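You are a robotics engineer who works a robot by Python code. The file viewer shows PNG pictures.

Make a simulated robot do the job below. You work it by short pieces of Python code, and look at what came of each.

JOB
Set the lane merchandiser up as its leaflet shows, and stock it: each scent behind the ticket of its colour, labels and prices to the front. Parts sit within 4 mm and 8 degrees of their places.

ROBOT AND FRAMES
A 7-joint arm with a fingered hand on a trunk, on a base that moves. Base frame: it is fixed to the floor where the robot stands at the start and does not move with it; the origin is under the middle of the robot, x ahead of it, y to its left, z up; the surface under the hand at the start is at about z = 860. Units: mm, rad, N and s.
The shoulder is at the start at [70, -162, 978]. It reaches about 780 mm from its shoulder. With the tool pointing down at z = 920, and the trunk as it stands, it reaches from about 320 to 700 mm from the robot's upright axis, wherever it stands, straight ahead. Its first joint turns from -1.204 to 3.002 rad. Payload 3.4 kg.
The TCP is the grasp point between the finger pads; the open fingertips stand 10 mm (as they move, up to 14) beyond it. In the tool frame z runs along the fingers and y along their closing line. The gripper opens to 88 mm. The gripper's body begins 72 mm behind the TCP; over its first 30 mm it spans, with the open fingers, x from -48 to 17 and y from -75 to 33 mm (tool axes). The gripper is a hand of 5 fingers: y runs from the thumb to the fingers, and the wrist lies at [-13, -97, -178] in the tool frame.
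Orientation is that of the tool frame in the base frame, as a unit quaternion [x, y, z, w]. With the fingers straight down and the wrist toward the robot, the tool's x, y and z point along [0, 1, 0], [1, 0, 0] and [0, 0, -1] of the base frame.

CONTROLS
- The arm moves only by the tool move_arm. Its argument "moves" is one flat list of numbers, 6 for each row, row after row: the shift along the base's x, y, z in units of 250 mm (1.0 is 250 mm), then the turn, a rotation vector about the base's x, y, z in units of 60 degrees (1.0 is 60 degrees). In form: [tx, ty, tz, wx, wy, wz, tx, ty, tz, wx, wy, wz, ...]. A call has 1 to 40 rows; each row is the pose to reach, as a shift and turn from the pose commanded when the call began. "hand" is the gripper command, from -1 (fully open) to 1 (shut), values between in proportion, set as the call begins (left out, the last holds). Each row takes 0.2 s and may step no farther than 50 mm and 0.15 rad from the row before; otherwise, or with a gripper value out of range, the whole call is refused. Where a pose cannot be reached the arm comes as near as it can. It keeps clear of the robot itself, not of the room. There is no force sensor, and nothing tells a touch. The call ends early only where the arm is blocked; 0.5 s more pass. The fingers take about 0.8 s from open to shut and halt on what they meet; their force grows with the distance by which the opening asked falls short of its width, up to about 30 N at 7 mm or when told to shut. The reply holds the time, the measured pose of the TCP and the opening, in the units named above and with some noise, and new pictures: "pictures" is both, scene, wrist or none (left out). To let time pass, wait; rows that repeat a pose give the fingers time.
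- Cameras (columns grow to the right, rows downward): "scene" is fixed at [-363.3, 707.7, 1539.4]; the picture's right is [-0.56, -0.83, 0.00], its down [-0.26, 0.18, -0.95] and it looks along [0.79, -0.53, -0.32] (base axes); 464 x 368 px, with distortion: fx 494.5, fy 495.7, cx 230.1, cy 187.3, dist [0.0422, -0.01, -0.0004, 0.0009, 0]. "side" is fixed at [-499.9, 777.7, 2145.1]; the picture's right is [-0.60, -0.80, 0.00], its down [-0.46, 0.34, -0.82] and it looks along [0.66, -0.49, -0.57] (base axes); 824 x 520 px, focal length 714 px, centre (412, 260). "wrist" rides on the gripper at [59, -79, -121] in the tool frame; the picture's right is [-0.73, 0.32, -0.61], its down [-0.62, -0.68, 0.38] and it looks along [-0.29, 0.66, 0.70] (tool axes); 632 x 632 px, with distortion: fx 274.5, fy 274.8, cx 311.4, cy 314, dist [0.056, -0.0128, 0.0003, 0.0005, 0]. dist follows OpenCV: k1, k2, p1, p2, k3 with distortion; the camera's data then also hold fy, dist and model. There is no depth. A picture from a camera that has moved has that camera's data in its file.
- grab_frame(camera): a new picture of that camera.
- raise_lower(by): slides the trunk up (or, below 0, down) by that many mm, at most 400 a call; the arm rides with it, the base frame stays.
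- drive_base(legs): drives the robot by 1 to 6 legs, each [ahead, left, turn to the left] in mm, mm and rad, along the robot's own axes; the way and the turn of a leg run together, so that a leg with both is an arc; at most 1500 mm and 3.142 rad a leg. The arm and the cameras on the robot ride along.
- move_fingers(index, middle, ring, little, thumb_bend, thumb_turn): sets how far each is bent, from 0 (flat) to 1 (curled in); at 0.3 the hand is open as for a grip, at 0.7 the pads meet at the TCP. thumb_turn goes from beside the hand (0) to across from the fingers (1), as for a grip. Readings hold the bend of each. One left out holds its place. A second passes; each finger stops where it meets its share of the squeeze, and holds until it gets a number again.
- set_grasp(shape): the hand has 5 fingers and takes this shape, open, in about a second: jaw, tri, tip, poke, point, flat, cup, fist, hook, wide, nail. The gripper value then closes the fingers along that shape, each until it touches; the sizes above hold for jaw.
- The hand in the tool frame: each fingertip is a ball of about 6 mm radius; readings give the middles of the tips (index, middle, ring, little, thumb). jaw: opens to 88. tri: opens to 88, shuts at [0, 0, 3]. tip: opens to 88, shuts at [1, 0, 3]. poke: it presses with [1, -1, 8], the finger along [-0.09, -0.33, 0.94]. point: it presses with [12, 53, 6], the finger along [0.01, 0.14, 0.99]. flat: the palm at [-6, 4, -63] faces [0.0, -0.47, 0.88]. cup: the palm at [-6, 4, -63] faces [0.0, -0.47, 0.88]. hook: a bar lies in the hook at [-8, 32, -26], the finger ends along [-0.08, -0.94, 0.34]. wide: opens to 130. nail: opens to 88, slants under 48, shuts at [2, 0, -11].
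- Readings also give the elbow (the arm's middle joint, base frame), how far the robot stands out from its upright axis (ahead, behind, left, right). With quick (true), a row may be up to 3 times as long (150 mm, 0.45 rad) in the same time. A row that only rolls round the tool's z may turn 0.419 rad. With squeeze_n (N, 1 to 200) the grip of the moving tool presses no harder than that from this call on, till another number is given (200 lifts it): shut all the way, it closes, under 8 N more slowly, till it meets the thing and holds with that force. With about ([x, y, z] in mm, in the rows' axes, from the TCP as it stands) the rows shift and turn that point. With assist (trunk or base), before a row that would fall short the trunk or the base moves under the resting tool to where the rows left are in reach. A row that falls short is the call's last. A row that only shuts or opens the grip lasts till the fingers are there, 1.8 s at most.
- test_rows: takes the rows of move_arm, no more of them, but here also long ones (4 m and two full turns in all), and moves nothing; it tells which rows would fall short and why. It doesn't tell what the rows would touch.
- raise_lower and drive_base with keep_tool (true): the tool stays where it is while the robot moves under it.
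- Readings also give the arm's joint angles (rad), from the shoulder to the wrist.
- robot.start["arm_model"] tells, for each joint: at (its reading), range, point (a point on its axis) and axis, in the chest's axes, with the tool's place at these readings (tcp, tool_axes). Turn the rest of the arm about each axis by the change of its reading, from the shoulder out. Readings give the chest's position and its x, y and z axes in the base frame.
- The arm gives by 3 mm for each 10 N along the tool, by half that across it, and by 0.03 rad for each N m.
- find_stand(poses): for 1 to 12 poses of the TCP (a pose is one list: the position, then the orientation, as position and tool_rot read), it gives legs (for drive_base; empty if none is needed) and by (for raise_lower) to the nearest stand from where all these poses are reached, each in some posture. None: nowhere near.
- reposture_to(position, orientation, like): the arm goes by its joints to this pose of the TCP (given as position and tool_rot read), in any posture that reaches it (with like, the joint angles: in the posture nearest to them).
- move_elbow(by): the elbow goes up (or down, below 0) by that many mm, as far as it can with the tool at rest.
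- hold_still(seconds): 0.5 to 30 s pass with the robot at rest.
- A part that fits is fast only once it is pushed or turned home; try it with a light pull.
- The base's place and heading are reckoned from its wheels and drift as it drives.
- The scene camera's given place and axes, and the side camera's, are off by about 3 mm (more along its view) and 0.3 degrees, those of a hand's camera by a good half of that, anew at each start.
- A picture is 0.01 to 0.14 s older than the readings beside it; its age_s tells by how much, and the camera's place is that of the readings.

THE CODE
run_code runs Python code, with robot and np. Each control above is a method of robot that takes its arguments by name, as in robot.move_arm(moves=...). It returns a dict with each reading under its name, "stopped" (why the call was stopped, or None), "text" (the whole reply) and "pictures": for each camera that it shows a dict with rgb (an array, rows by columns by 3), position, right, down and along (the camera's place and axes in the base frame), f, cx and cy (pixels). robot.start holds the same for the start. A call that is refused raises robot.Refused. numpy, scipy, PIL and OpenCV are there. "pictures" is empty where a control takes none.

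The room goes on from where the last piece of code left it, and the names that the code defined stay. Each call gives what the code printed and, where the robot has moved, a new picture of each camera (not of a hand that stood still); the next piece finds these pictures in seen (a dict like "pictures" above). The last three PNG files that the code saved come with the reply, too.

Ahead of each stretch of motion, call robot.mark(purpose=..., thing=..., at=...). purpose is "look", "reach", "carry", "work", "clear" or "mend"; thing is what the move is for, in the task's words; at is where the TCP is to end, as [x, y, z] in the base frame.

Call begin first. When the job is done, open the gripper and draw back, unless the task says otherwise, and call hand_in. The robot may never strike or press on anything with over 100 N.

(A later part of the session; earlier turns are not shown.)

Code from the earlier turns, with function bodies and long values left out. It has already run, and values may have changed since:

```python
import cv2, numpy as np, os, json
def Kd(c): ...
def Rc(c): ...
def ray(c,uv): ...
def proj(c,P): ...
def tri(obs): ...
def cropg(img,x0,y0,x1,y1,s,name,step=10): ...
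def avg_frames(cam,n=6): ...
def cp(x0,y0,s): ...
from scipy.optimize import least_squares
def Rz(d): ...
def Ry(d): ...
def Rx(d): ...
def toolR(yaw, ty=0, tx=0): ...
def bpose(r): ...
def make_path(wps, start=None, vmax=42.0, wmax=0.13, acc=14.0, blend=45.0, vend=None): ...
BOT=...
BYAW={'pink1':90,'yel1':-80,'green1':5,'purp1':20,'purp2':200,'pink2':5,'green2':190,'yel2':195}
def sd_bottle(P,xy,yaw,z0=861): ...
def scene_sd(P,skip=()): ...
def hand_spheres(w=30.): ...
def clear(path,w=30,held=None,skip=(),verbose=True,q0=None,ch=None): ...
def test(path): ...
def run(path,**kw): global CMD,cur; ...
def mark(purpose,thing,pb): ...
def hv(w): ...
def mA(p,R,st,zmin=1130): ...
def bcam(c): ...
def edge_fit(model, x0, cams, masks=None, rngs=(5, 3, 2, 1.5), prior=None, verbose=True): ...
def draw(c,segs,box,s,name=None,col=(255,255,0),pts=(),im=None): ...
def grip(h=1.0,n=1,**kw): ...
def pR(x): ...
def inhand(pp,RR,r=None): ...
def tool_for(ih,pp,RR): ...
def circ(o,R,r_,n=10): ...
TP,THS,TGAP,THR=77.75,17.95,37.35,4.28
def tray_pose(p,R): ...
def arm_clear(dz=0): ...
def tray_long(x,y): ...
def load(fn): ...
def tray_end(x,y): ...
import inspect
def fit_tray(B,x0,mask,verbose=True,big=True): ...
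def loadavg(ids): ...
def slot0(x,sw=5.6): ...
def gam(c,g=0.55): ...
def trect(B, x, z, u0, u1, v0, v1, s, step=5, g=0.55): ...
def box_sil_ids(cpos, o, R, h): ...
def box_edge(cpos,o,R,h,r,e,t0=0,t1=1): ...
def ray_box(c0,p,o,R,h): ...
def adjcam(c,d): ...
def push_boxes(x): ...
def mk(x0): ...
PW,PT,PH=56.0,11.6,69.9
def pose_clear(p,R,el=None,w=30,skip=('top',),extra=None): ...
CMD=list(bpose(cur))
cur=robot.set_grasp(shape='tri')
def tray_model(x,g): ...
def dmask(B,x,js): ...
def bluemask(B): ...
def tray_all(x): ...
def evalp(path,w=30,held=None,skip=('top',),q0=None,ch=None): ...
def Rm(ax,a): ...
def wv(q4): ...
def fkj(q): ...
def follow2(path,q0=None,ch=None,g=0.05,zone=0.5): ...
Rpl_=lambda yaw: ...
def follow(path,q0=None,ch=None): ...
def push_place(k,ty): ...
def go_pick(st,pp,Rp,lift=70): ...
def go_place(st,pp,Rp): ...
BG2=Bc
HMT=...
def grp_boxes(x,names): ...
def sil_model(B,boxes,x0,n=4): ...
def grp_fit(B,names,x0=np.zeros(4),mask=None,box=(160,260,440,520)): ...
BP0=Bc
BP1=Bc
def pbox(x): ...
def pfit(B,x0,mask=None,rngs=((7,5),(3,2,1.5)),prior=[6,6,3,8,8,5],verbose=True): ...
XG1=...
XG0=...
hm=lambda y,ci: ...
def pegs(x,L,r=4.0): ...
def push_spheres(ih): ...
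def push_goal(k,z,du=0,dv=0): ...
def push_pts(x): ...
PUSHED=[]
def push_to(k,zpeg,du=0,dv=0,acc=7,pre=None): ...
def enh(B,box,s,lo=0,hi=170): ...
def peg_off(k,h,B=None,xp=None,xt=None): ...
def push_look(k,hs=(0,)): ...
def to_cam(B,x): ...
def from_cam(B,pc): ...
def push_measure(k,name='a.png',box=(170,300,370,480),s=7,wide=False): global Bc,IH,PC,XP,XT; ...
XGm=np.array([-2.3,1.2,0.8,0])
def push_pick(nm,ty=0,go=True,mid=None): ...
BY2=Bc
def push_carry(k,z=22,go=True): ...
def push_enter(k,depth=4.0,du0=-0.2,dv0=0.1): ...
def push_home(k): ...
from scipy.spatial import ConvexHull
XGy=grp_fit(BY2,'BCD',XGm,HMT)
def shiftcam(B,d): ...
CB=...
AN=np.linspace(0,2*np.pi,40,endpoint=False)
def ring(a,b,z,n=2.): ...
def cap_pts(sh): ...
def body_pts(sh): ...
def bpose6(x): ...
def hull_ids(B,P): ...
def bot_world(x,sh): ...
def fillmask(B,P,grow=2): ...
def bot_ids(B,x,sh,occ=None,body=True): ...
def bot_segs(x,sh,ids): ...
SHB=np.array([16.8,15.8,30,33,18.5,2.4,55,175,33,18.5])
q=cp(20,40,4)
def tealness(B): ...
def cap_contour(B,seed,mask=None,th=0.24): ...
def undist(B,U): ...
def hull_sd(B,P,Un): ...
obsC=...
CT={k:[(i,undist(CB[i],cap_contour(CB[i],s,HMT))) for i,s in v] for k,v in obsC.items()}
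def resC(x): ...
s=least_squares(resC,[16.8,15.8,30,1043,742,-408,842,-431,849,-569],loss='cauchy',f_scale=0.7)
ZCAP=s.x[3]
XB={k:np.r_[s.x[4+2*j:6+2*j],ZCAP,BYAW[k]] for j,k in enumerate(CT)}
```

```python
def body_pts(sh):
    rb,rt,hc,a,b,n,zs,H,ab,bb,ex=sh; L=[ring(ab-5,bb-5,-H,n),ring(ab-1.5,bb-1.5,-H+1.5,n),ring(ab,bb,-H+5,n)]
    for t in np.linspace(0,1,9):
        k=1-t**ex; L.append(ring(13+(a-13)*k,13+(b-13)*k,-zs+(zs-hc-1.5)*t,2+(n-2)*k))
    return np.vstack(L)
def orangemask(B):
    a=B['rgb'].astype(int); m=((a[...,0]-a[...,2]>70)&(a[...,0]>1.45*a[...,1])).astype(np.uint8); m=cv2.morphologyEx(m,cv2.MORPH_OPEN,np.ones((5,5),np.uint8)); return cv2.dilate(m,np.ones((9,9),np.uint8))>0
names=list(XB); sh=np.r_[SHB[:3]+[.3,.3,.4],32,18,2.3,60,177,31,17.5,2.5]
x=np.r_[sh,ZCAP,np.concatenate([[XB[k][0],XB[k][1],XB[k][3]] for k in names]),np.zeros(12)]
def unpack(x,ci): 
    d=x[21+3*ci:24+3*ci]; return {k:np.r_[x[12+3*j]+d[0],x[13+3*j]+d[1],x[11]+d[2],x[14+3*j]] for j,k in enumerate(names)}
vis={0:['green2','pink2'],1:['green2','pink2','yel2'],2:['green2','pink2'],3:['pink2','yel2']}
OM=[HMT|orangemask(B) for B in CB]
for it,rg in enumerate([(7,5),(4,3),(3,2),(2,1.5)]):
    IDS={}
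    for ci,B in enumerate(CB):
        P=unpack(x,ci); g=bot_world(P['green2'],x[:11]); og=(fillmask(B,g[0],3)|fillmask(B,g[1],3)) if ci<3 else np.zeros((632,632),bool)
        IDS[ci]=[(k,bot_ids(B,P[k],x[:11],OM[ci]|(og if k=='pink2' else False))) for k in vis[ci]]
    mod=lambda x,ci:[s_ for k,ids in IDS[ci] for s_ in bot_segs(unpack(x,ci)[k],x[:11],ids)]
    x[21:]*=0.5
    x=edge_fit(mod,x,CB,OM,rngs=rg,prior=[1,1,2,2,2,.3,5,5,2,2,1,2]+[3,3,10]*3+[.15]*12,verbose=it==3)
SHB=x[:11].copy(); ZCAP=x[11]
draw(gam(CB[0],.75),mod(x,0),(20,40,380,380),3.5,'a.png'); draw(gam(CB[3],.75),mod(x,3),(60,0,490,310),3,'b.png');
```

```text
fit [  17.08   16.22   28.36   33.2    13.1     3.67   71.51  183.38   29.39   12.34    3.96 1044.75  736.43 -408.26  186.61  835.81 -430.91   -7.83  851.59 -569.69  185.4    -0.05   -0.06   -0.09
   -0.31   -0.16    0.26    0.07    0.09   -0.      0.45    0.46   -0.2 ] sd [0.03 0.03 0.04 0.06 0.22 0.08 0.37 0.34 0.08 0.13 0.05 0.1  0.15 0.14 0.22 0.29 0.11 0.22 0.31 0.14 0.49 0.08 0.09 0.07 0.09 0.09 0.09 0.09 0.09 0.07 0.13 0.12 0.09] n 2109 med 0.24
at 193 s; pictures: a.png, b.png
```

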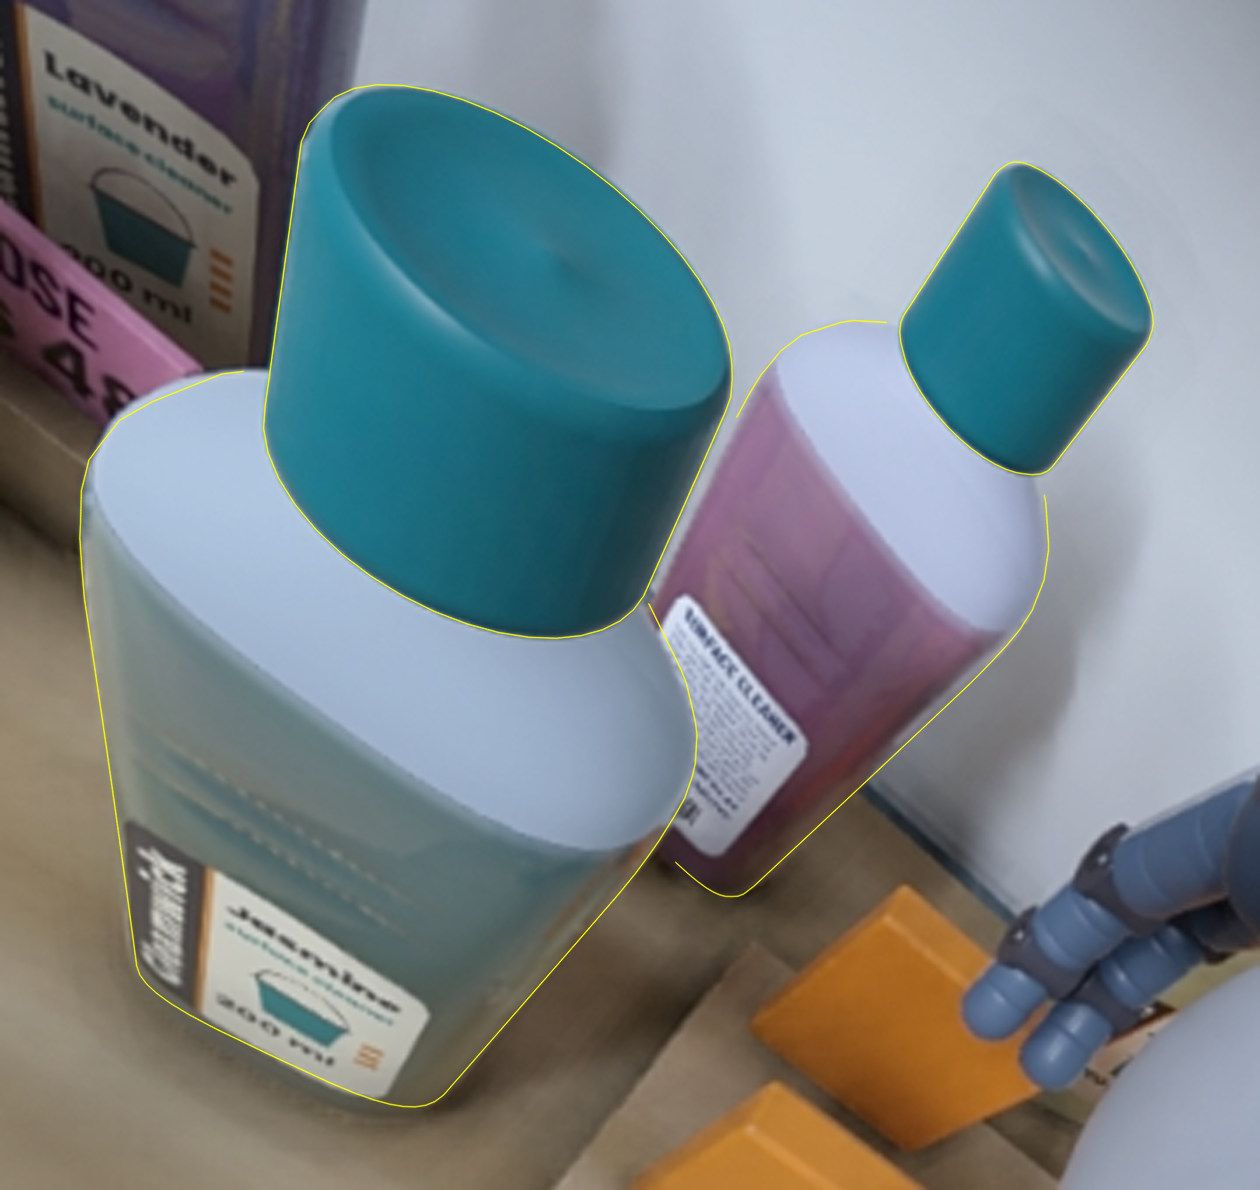

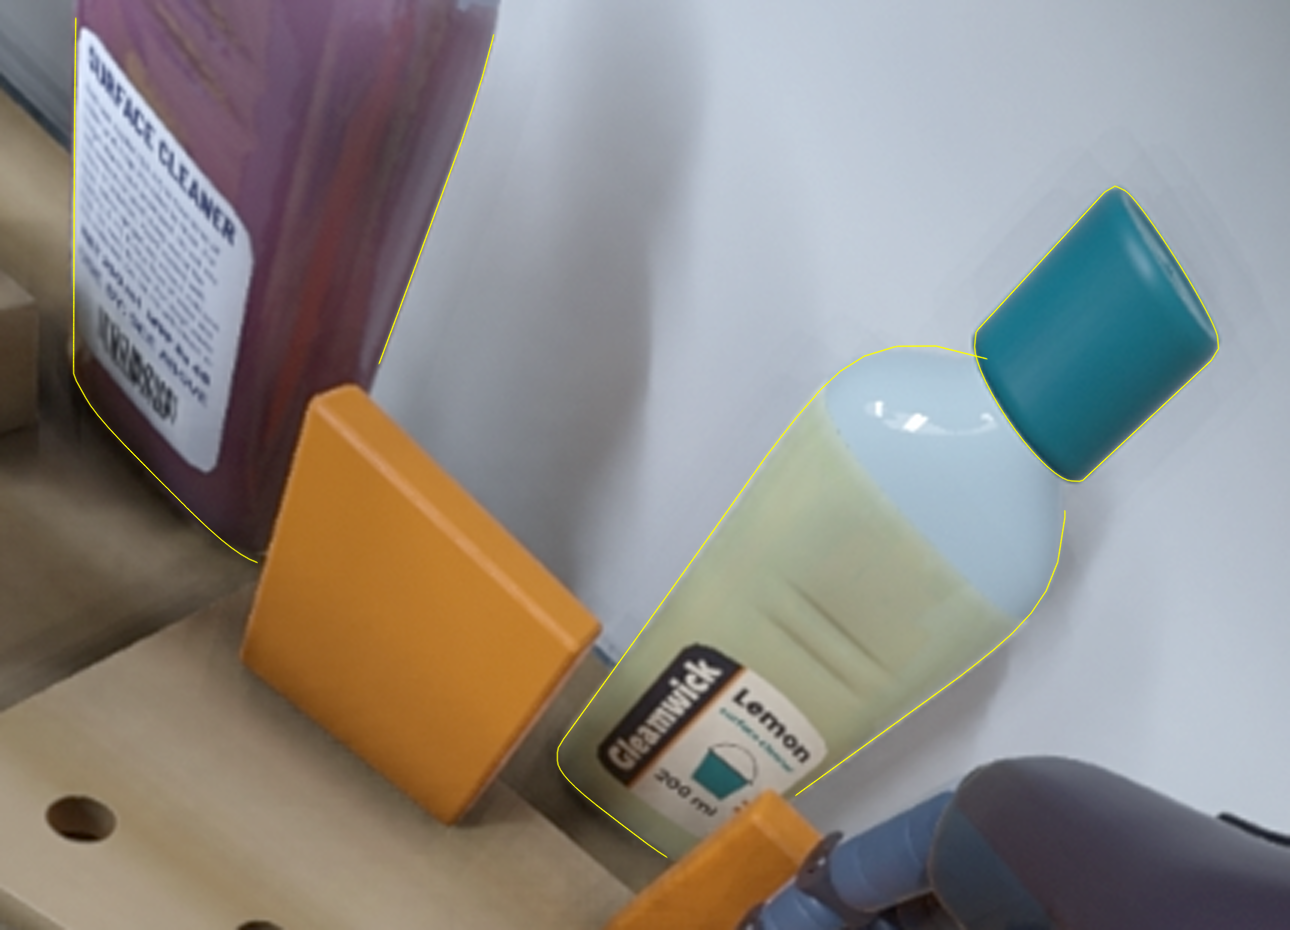

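```python
BOT.update(green2=[736.4,-408.3],pink2=[835.8,-430.9],yel2=[851.6,-569.7]); BYAW.update(green2=187,pink2=-8,yel2=188)
st=(202.9,-64.5,10.16,1253)
for nm,tys in(('C',(0,5,10)),('D',(-25,-20,-15))):
    o_=grp_boxes(XGm,nm)[0][0]; g=np.array([o_[0]+0.8,o_[1]-0.3,o_[2]+PH/2-14.0])
    for ty in tys:
        for tx in(0,-5,-8):
            R=toolR(0,ty,tx); H=hand_spheres(28); P=H[:,:3]@R.T+g; d={k:round((v-H[:,3]).min()) for k,v in scene_sd(P).items() if k in('green2','yel2','pink2','ledge','brkR')}
            k=2 if nm=='C' else 3
            print(nm,ty,tx,d,round(mA(g,R,st)[0],2),round(mA(push_place(k,ty)[0],toolR(85.8,ty,tx),st)[0],2),pose_clear(push_place(k,ty)[0],toolR(85.8,ty,tx),mA(push_place(k,ty)[0],toolR(85.8,ty,tx),st)[2]))
```

```text
C 0 0 {'ledge': 54, 'brkR': 89, 'pink2': 30, 'green2': 15, 'yel2': 8} 0.58 0.58 (np.float64(61.30944899541075), 'ledge')
C 0 -5 {'ledge': 71, 'brkR': 99, 'pink2': 32, 'green2': 19, 'yel2': 11} 0.63 0.63 (np.float64(51.933547839201154), 'pink1')
C 0 -8 {'ledge': 79, 'brkR': 102, 'pink2': 33, 'green2': 22, 'yel2': 13} 0.63 0.65 (np.float64(45.30676497903093), 'pink1')
C 5 0 {'ledge': 54, 'brkR': 84, 'pink2': 35, 'green2': 26, 'yel2': 7} 0.57 0.54 (np.float64(53.48408662860989), 'pink1')
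C 5 -5 {'ledge': 72, 'brkR': 97, 'pink2': 36, 'green2': 28, 'yel2': 11} 0.62 0.59 (np.float64(41.219389612132616), 'pink1')
C 5 -8 {'ledge': 80, 'brkR': 102, 'pink2': 36, 'green2': 30, 'yel2': 13} 0.67 0.62 (np.float64(34.34316884290105), 'pink1')
C 10 0 {'ledge': 56, 'brkR': 81, 'pink2': 37, 'green2': 37, 'yel2': 7} 0.57 0.41 (np.float64(43.60706063491986), 'pink1')
C 10 -5 {'ledge': 73, 'brkR': 94, 'pink2': 38, 'green2': 37, 'yel2': 10} 0.61 0.48 (np.float64(30.81405529704159), 'pink1')
C 10 -8 {'ledge': 82, 'brkR': 101, 'pink2': 38, 'green2': 39, 'yel2': 12} 0.65 0.52 (np.float64(23.62449606027465), 'pink1')
D -25 0 {'ledge': 59, 'brkR': 78, 'pink2': 98, 'green2': 47, 'yel2': 10} 0.62 0.57 (np.float64(51.37905921416075), 'wall')
D -25 -5 {'ledge': 76, 'brkR': 86, 'pink2': 100, 'green2': 52, 'yel2': 14} 0.66 0.61 (np.float64(40.551476641940596), 'pink1')
D -25 -8 {'ledge': 84, 'brkR': 87, 'pink2': 101, 'green2': 56, 'yel2': 16} 0.65 0.63 (np.float64(32.630436197879575), 'pink1')
D -20 0 {'ledge': 57, 'brkR': 75, 'pink2': 104, 'green2': 57, 'yel2': 11} 0.54 0.53 (np.float64(47.66851543969709), 'pink1')
D -20 -5 {'ledge': 74, 'brkR': 86, 'pink2': 106, 'green2': 61, 'yel2': 15} 0.61 0.57 (np.float64(34.37906220001642), 'pink1')
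D -20 -8 {'ledge': 82, 'brkR': 89, 'pink2': 107, 'green2': 64, 'yel2': 16} 0.64 0.58 (np.float64(26.153378644355058), 'pink1')
D -15 0 {'ledge': 55, 'brkR': 74, 'pink2': 110, 'green2': 69, 'yel2': 11} 0.43 0.41 (np.float64(43.23836955857787), 'pink1')
D -15 -5 {'ledge': 72, 'brkR': 86, 'pink2': 112, 'green2': 71, 'yel2': 15} 0.51 0.44 (np.float64(29.051957820806066), 'pink1')
D -15 -8 {'ledge': 80, 'brkR': 91, 'pink2': 112, 'green2': 73, 'yel2': 17} 0.55 0.45 (np.float64(20.541785271521796), 'pink1')
at 193 s; pictures: none, as the robot has not moved
```

```python
Bc=bcam(avg_frames('wrist',2)); p,R=bpose(cur)
def tool_plane(B,uv,xp):
    o,v=ray(B,uv); o=R.T@(o-p); v=R.T@v; return (o+v*(xp-o[0])/v[0]).round(1)
for uv in[(297,322),(312,303),(337,279),(360,268),(380,257),(405,252)]: print(uv,tool_plane(Bc,uv,8),tool_plane(Bc,uv,14))
print(hand_spheres(30)[:6].round(1))
H=hand_spheres(30); draw(Bc,[s for h in H[:6] for s in circ(p+R@h[:3],Rc(Bc).T,h[3])],(250,230,450,440),5,'a.png');
```

```text
(297, 322) [ 8.  36.8 18.7] [14.  23.1  2.4]
(312, 303) [ 8.  50.8  9.1] [14.  35.5 -6.1]
(337, 279) [  8.   61.8 -12.6] [ 14.   45.2 -25.3]
(360, 268) [  8.   54.5 -35.7] [ 14.   38.8 -45.7]
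(380, 257) [  8.   51.2 -51.4] [ 14.   35.8 -59.6]
(405, 252) [  8.   38.5 -68.9] [ 14.   24.7 -75. ]
[[  5.   21.    3.    6.5]
 [  5.8  24.5  -8.7   7.1]
 [  6.6  26.5 -21.5   7.7]
 [  7.4  27.1 -35.3   8.3]
 [  8.2  26.3 -50.1   8.9]
 [  9.   24.  -66.    9.5]]
at 193 s; pictures: a.png
```

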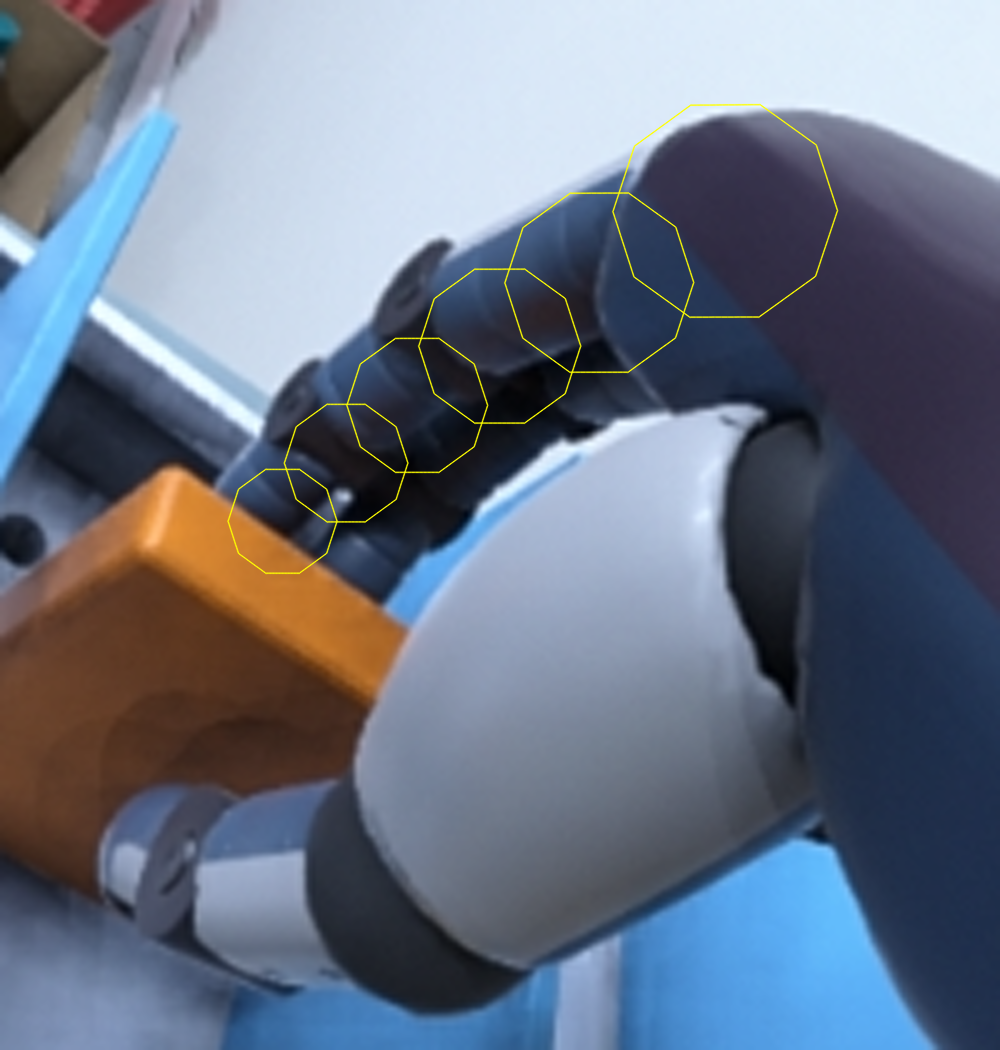

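```python
XGm=np.array([-2.3,0.9,1.0,0])
def push_pick(nm,ty=0,tx=-5,go=True,mid=None,w0=27):
    o_=grp_boxes(XGm,nm)[0][0]; g=np.array([o_[0]+0.8,o_[1]-0.3,o_[2]+PH/2-14.0]); Rg=toolR(0,ty,tx); p=CMD[0]
    w=[(p+[0,0,75],CMD[1],35),([min(max(p[0],660),700),0,1098],toolR(70,-8),110),([688,-330,1102],toolR(28,-10),110)]+mid(g,Rg)+[(g+[0,0,35],Rg,15),(g,Rg)]
    path=make_path(w,acc=12,vend=(25,11)); e=evalp(path,w0); print(e); clear(path,w0,skip=('top',))
    if go and test(path) and e['cl']>9:
        mark('reach','pusher',g); run(path,hand=hv(w0)); return True
midC=lambda g,Rg:[([735,-500,1075],Rg,50),([g[0]-8,g[1]-2,1005],Rg,25)]
push_pick('C',3,-5,go=False,mid=midC)
```

```text
{'cl': 11, 'k': 'yel2', 'm': np.float64(0.29), 'dq': np.float64(0.17), 'q2': np.float64(1.66), 'n': 26, 'qe': array([ 1.44,  1.32, -2.  ,  1.11,  2.1 , -0.35, -0.31])}
rows 26 clear: hand-yel2 11@23, hand-green2 24@25, hand-ledge 25@18, hand-pink2 35@23, arm-yel1 43@0, hand-yel1 44@0
  min margin 0.29, max dq 0.17 q end [ 1.44  1.32 -2.    1.11  2.1  -0.35 -0.31] elbow [ 449. -482. 1227.]
at 193 s; pictures: none, as the robot has not moved
```

```python
if push_pick('C',3,-5,mid=midC):
    Bc=bcam(avg_frames('wrist',2)); cropg(Bc['rgb'],180,270,420,510,4,'a.png')
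```

```text
{'cl': 11, 'k': 'yel2', 'm': np.float64(0.29), 'dq': np.float64(0.17), 'q2': np.float64(1.66), 'n': 26, 'qe': array([ 1.44,  1.32, -2.  ,  1.11,  2.1 , -0.35, -0.31])}
rows 26 clear: hand-yel2 11@23, hand-green2 24@25, hand-ledge 25@18, hand-pink2 35@23, arm-yel1 43@0, hand-yel1 44@0
  min margin 0.29, max dq 0.17 q end [ 1.44  1.32 -2.    1.11  2.1  -0.35 -0.31] elbow [ 449. -482. 1227.]
  test: every row is in reach
t 199.3 stop None b [ 790.1 -508.3  936.5] err [ 1.1  0.3 -2.1] [-0.09 -0.18  0.32] w 27.6 q [ 1.48  1.31 -2.05  1.12  2.1  -0.34 -0.3 ] el [ 450. -479. 1231.] ch 1250.7
at 199 s; pictures: scene, wrist, side, a.png
```

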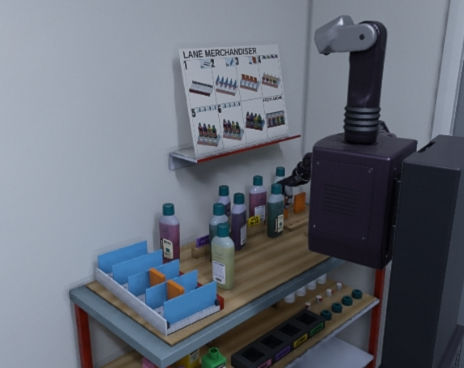

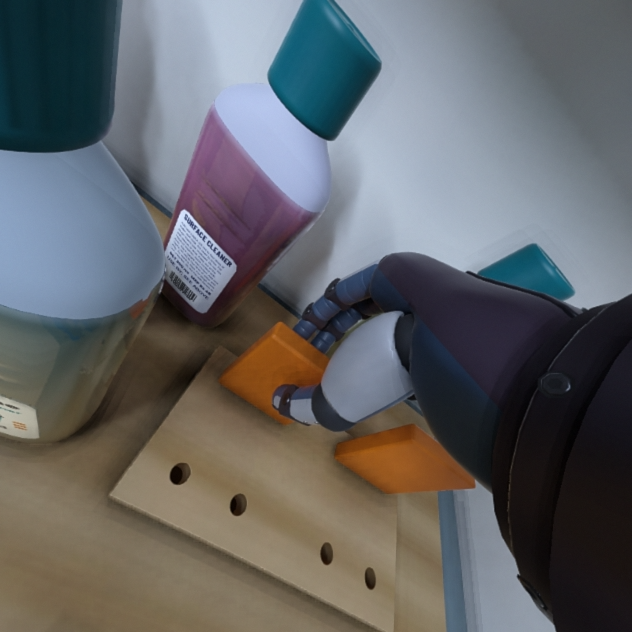

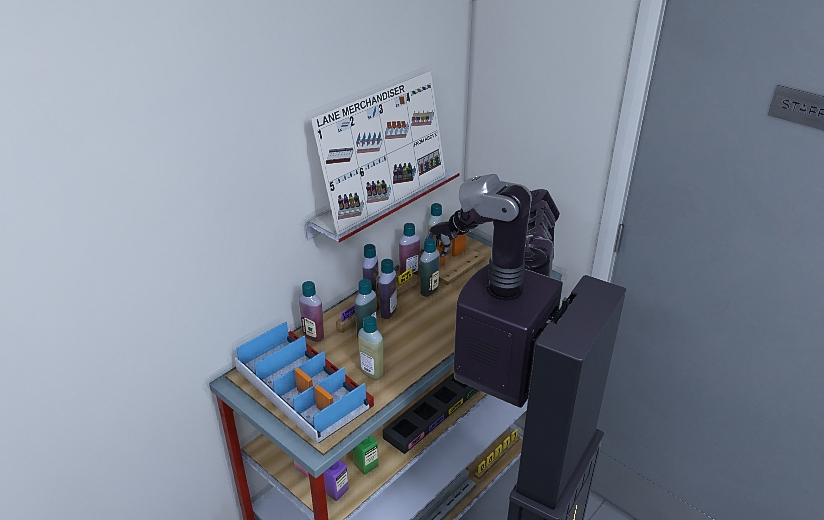

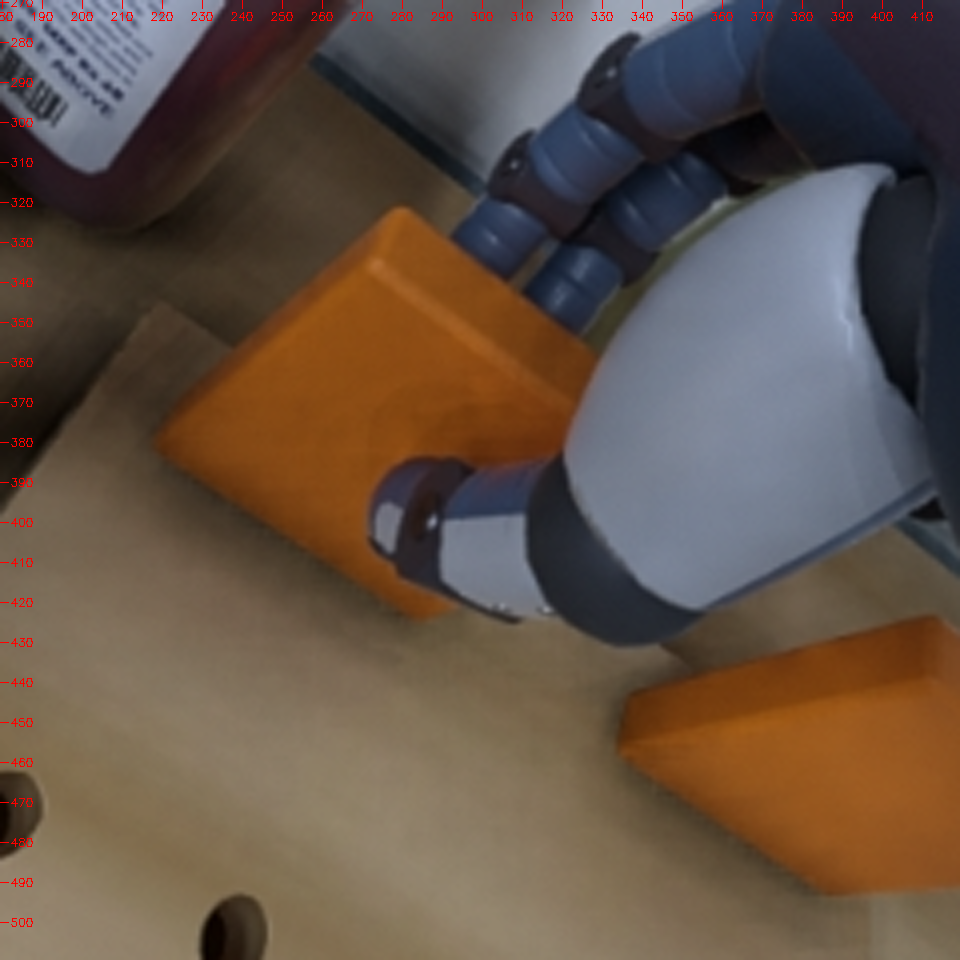

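```python
BC3=Bc
grip(1.0,squeeze_n=8)
Bc=bcam(avg_frames('wrist',3)); o_=grp_boxes(XGm,'C')[0][0]
XP=pfit(Bc,np.r_[o_-[0,0,PH/2],-90,0,0],rngs=((5,3),(2,1.5)),prior=[3,3,1.5,3,2,1]); PC=to_cam(Bc,XP); IH=inhand(*pR(XP)); print(IH[0],PC[0]+PC[1]@[0,0,55])
def push_carry(k,z=22,go=True,xm=715,dy=15):
    pS,RS=tool_for(IH,*tray_pose(*push_goal(k,z,0,-1.5))); p=CMD[0]
    Rp=lambda yw: tool_for(IH,[0,0,0],Rz(yw-90))[1]
    P0=[(p+[0,0,dz],CMD[1]) for dz in(3,10)]
    path=P0+make_path([([p[0]-3,p[1],985],CMD[1],22),([705,min(p[1]+40,-497),1095],Rp(2),60),([688,-330,1152],Rp(25),110),([xm,dy,1148],Rp(72),90),([pS[0]-4,pS[1],1060],RS,45),(pS+[0,0,40],RS,20),(pS,RS)],start=P0[-1],acc=12,vend=(30,14))
    e=evalp(path,12,push_spheres(IH)); print(e); clear(path,12,push_spheres(IH),skip=('top',))
    if go and test(path) and e['cl']>9:
        mark('carry','pusher',pS-[0,0,z]); run(path); return True
if push_carry(2,xm=700): push_measure(2,wide=True)
```

```text
t 200.6 stop None b [ 789.7 -508.3  936.8] err [ 0.7  0.3 -1.8] [-0.09 -0.18  0.32] w 7.7 q [ 1.48  1.32 -2.05  1.12  2.1  -0.34 -0.3 ] el [ 449. -480. 1228.] ch 1250.7
  tips [[6.7, 8.9, 3.9], [-6.4, 9.0, 3.2], [-21.5, -6.3, -46.7], [-30.9, -6.8, -51.5], [0.3, -12.8, 3.3]] [0.66, 0.67, 0.95, 0.96, 0.65, 1.0]
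fit [ 789.5  -508.03  883.24  -90.19   -1.42   -0.14] sd [0.16 0.14 0.34 0.16 0.18 0.12] n 78 med 0.04
[-2.4  -5.03 53.27] [ -4.95  29.28 153.86]
{'cl': 14, 'k': 'yel2', 'm': np.float64(0.38), 'dq': np.float64(0.19), 'q2': np.float64(1.74), 'n': 28, 'qe': array([ 1.35,  0.24, -1.63,  1.03,  2.  , -0.78, -0.78])}
rows 28 clear: hand-yel2 14@0, held-green2 19@8, hand-green2 26@0, held-pink2 33@0, hand-pink2 36@0, hand-ledge 37@6
  min margin 0.38, max dq 0.19 q end [ 1.35  0.24 -1.63  1.03  2.   -0.78 -0.78] elbow [ 601. -203. 1182.]
  test: every row is in reach
t 207.4 stop None b [751.9 114.3 960.5] err [ 1.1  2.2 -0.6] [ 0.03 -0.02  0.1 ] w 7.0 q [ 1.32  0.23 -1.58  1.02  1.96 -0.79 -0.78] el [ 599. -198. 1177.] ch 1254.0
fit [752.73 118.75 905.25  -4.37   2.61   0.67] sd [0.13 0.19 0.37 0.2  0.17 0.11] n 71 med 0.04
fit [712.61 118.43 885.77  -4.38   0.62  -0.12] sd [0.05 0.02 0.07 0.02 0.09 0.03] n 396 med 0.11
  peg -1: du 0.99 dv 3.96 z 8.61
  peg +1: du 0.99 dv 3.99 z 8.11
  angles [0.01 1.99 0.79] ih [-3.5 -1.9 55.3] pinch cam [ -4.4  29.2 154.4] [[8.7, 9.3, 2.4], [-7.2, 7.6, 3.6], [-20.7, -4.2, -54.8], [-30.9, -5.2, -59.6], [0.1, -10.8, 3.0]]
at 207 s; pictures: scene, wrist, side, a.png
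```

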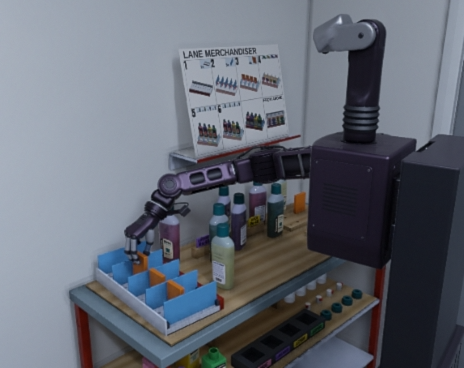

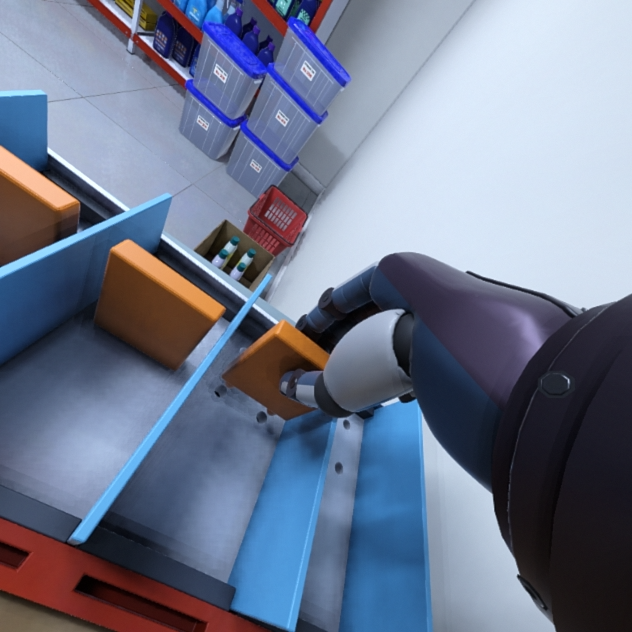

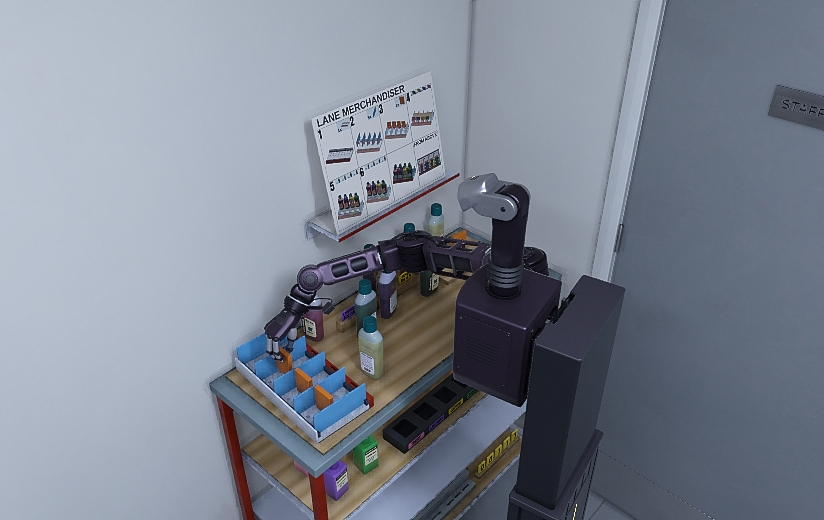

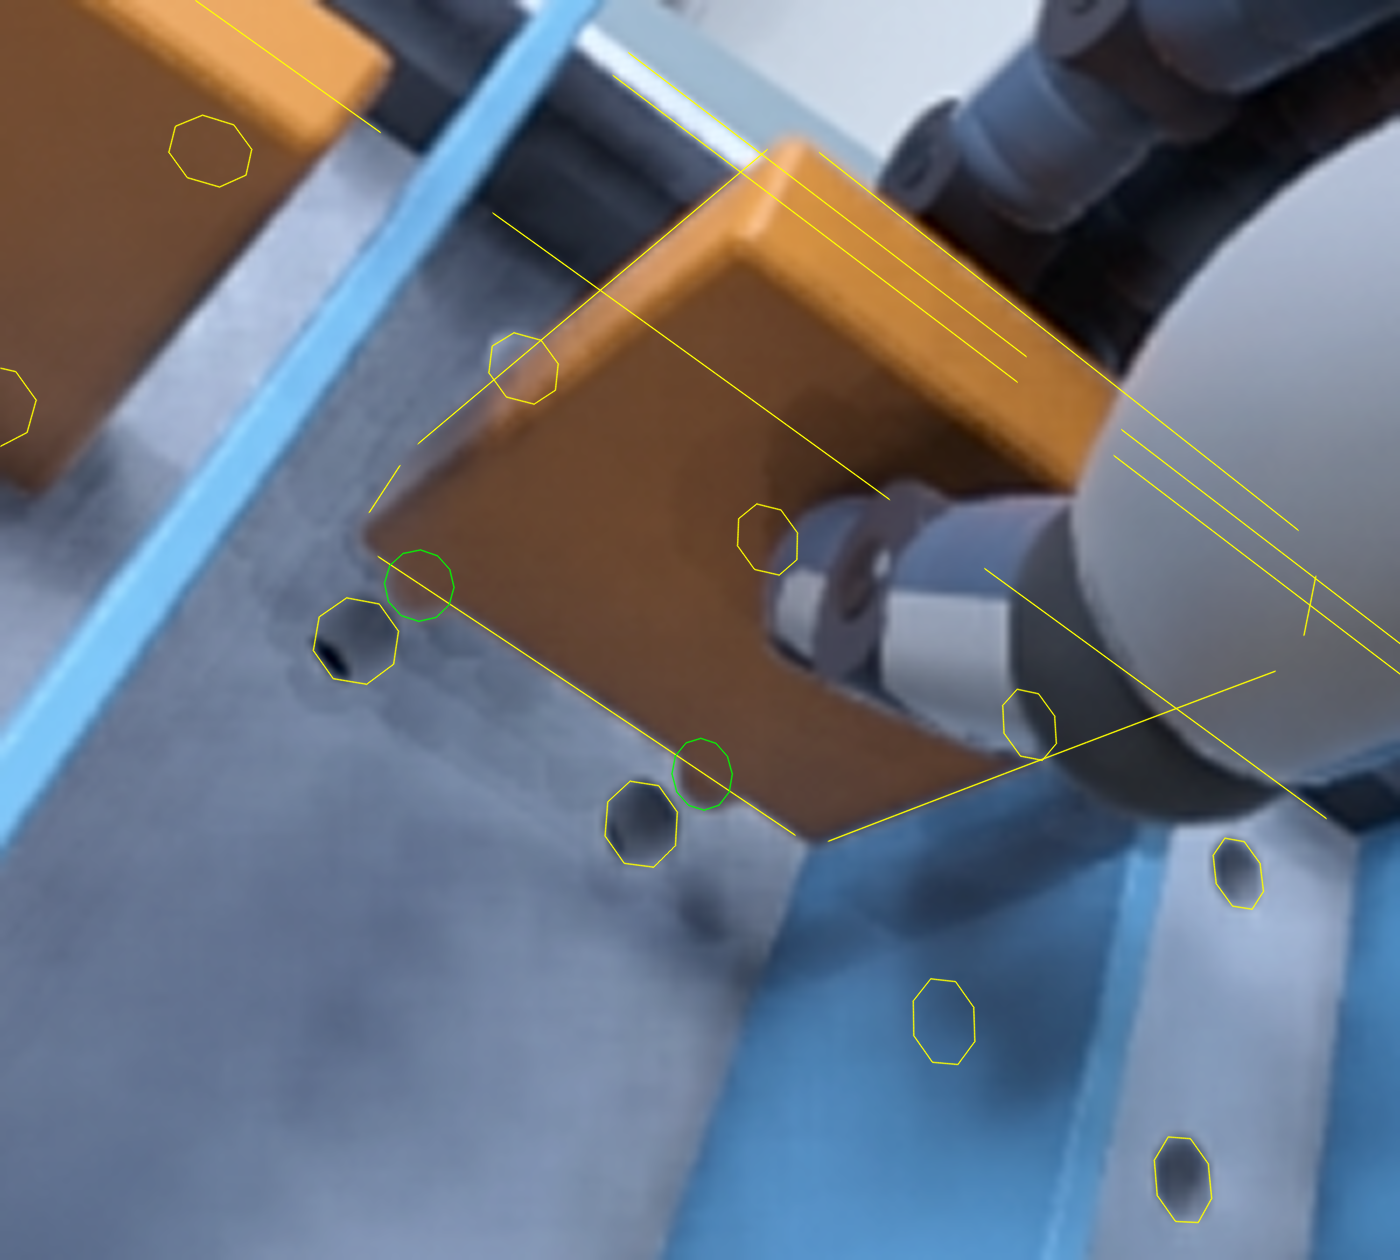

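```python
push_to(2,1.6,du=-0.2,dv=0.9,pre=2.5,acc=6); push_look(2,())
```

```text
t 208.5 stop None b [749.4 112.9 953.4] err [ 0.5  0.7 -1.2] [ 0.08 -0.02  0.27] w 7.3 q [ 1.34  0.22 -1.62  1.02  1.92 -0.8  -0.74] el [ 601. -196. 1183.] ch 1254.0
fit [749.91 113.7  898.94  -5.44   0.02   0.2 ] sd [0.13 0.17 0.36 0.22 0.16 0.1 ] n 75 med 0.05
fit [712.17 117.01 884.48  -4.32   0.81  -0.04] sd [0.06 0.01 0.07 0.02 0.08 0.03] n 428 med 0.13
  peg -1: du -1.03 dv -0.06 z 3.51
  peg +1: du -1.04 dv -0.76 z 3.37
  angles [-1.12 -0.79  0.22] ih [-2.8 -3.1 54.3] pinch cam [ -4.4  28.8 153.8] [[8.7, 9.3, 2.4], [-7.2, 7.6, 3.6], [-20.7, -4.2, -54.8], [-30.9, -5.2, -59.6], [0.1, -10.8, 3.0]]
at 208 s; pictures: scene, wrist, side, a.png
```

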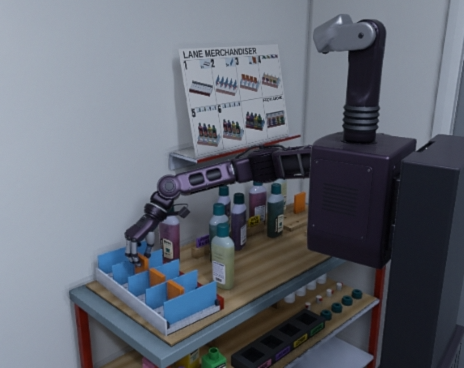

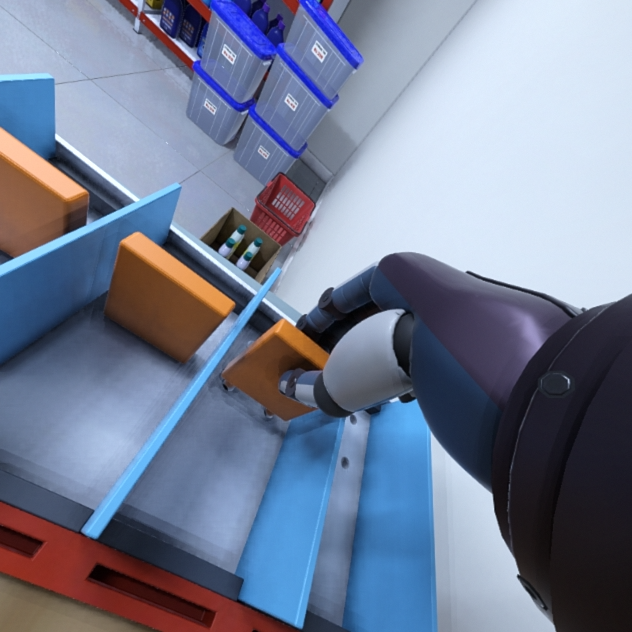

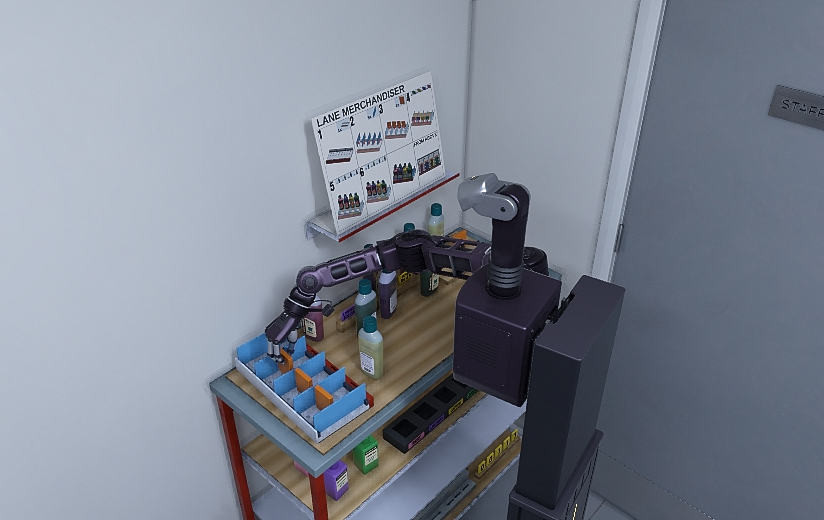

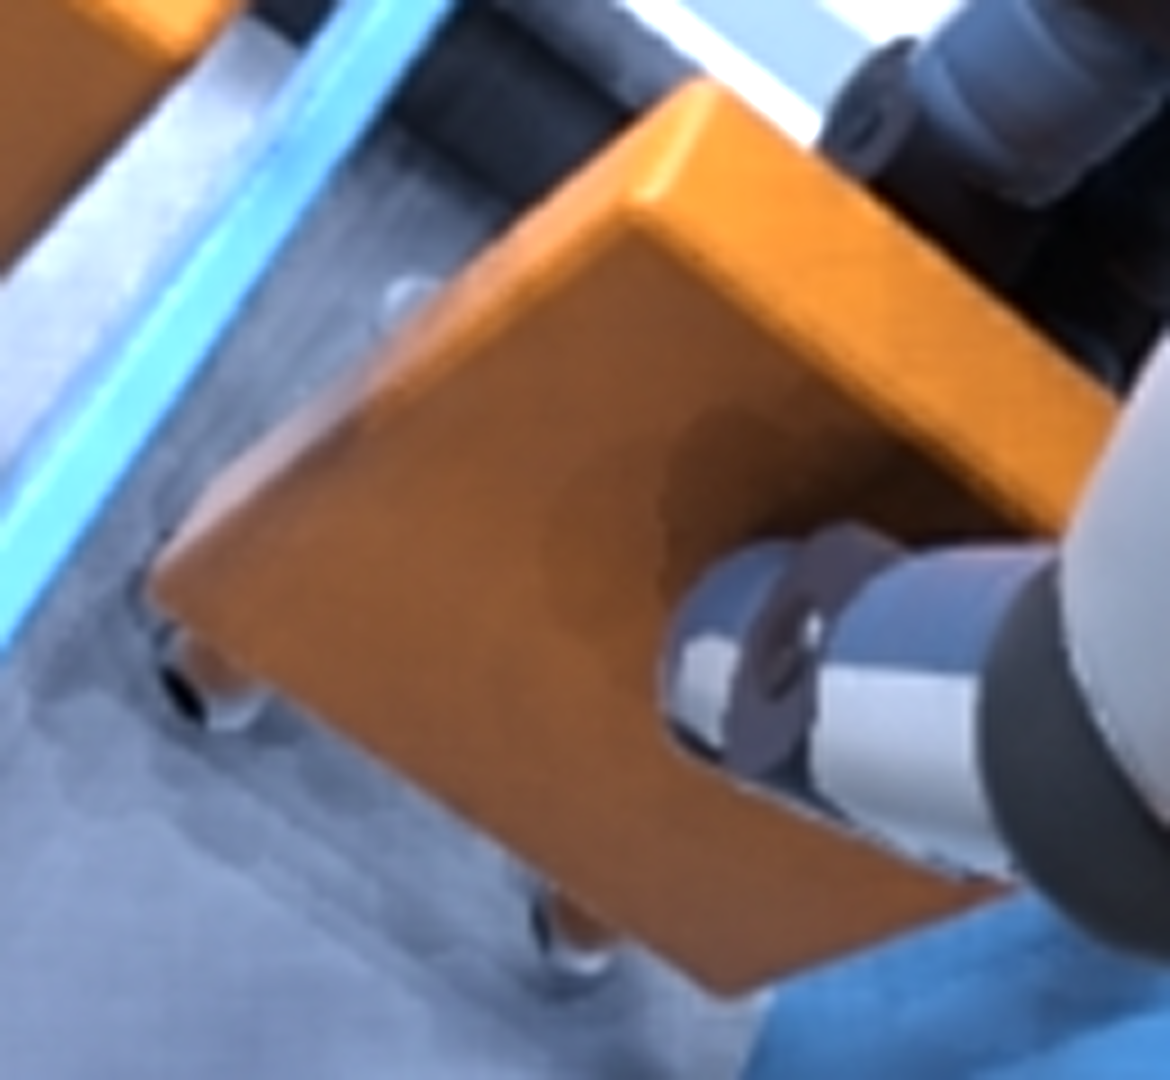

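```python
push_enter(2,du0=-0.3,dv0=-0.1); push_look(2,())
```

```text
shift [0.73 0.31] yaw 1.12
t 209.6 stop None b [750.1 111.9 946.5] err [ 0.5 -0.6 -0.6] [ 0.34  0.16 -0.06] w 7.3 q [ 1.31  0.2  -1.6   0.99  1.93 -0.81 -0.78] el [ 598. -192. 1174.] ch 1254.0
fit [749.79 114.21 891.46  -4.91   0.62   0.12] sd [0.12 0.16 0.35 0.21 0.16 0.1 ] n 75 med 0.05
fit [711.2  116.65 885.25  -4.25   0.76  -0.05] sd [0.06 0.01 0.06 0.02 0.07 0.03] n 415 med 0.12
  peg -1: du -0.23 dv 0.68 z -4.78
  peg +1: du -0.23 dv 0.27 z -4.88
  angles [-0.66 -0.14  0.16] ih [-2.1 -1.8 55. ] pinch cam [ -4.5  29.  154.5] [[8.7, 9.3, 2.4], [-7.2, 7.6, 3.6], [-20.7, -4.2, -54.8], [-30.9, -5.2, -59.6], [0.1, -10.8, 3.0]]
at 210 s; pictures: scene, wrist, side, a.png
```

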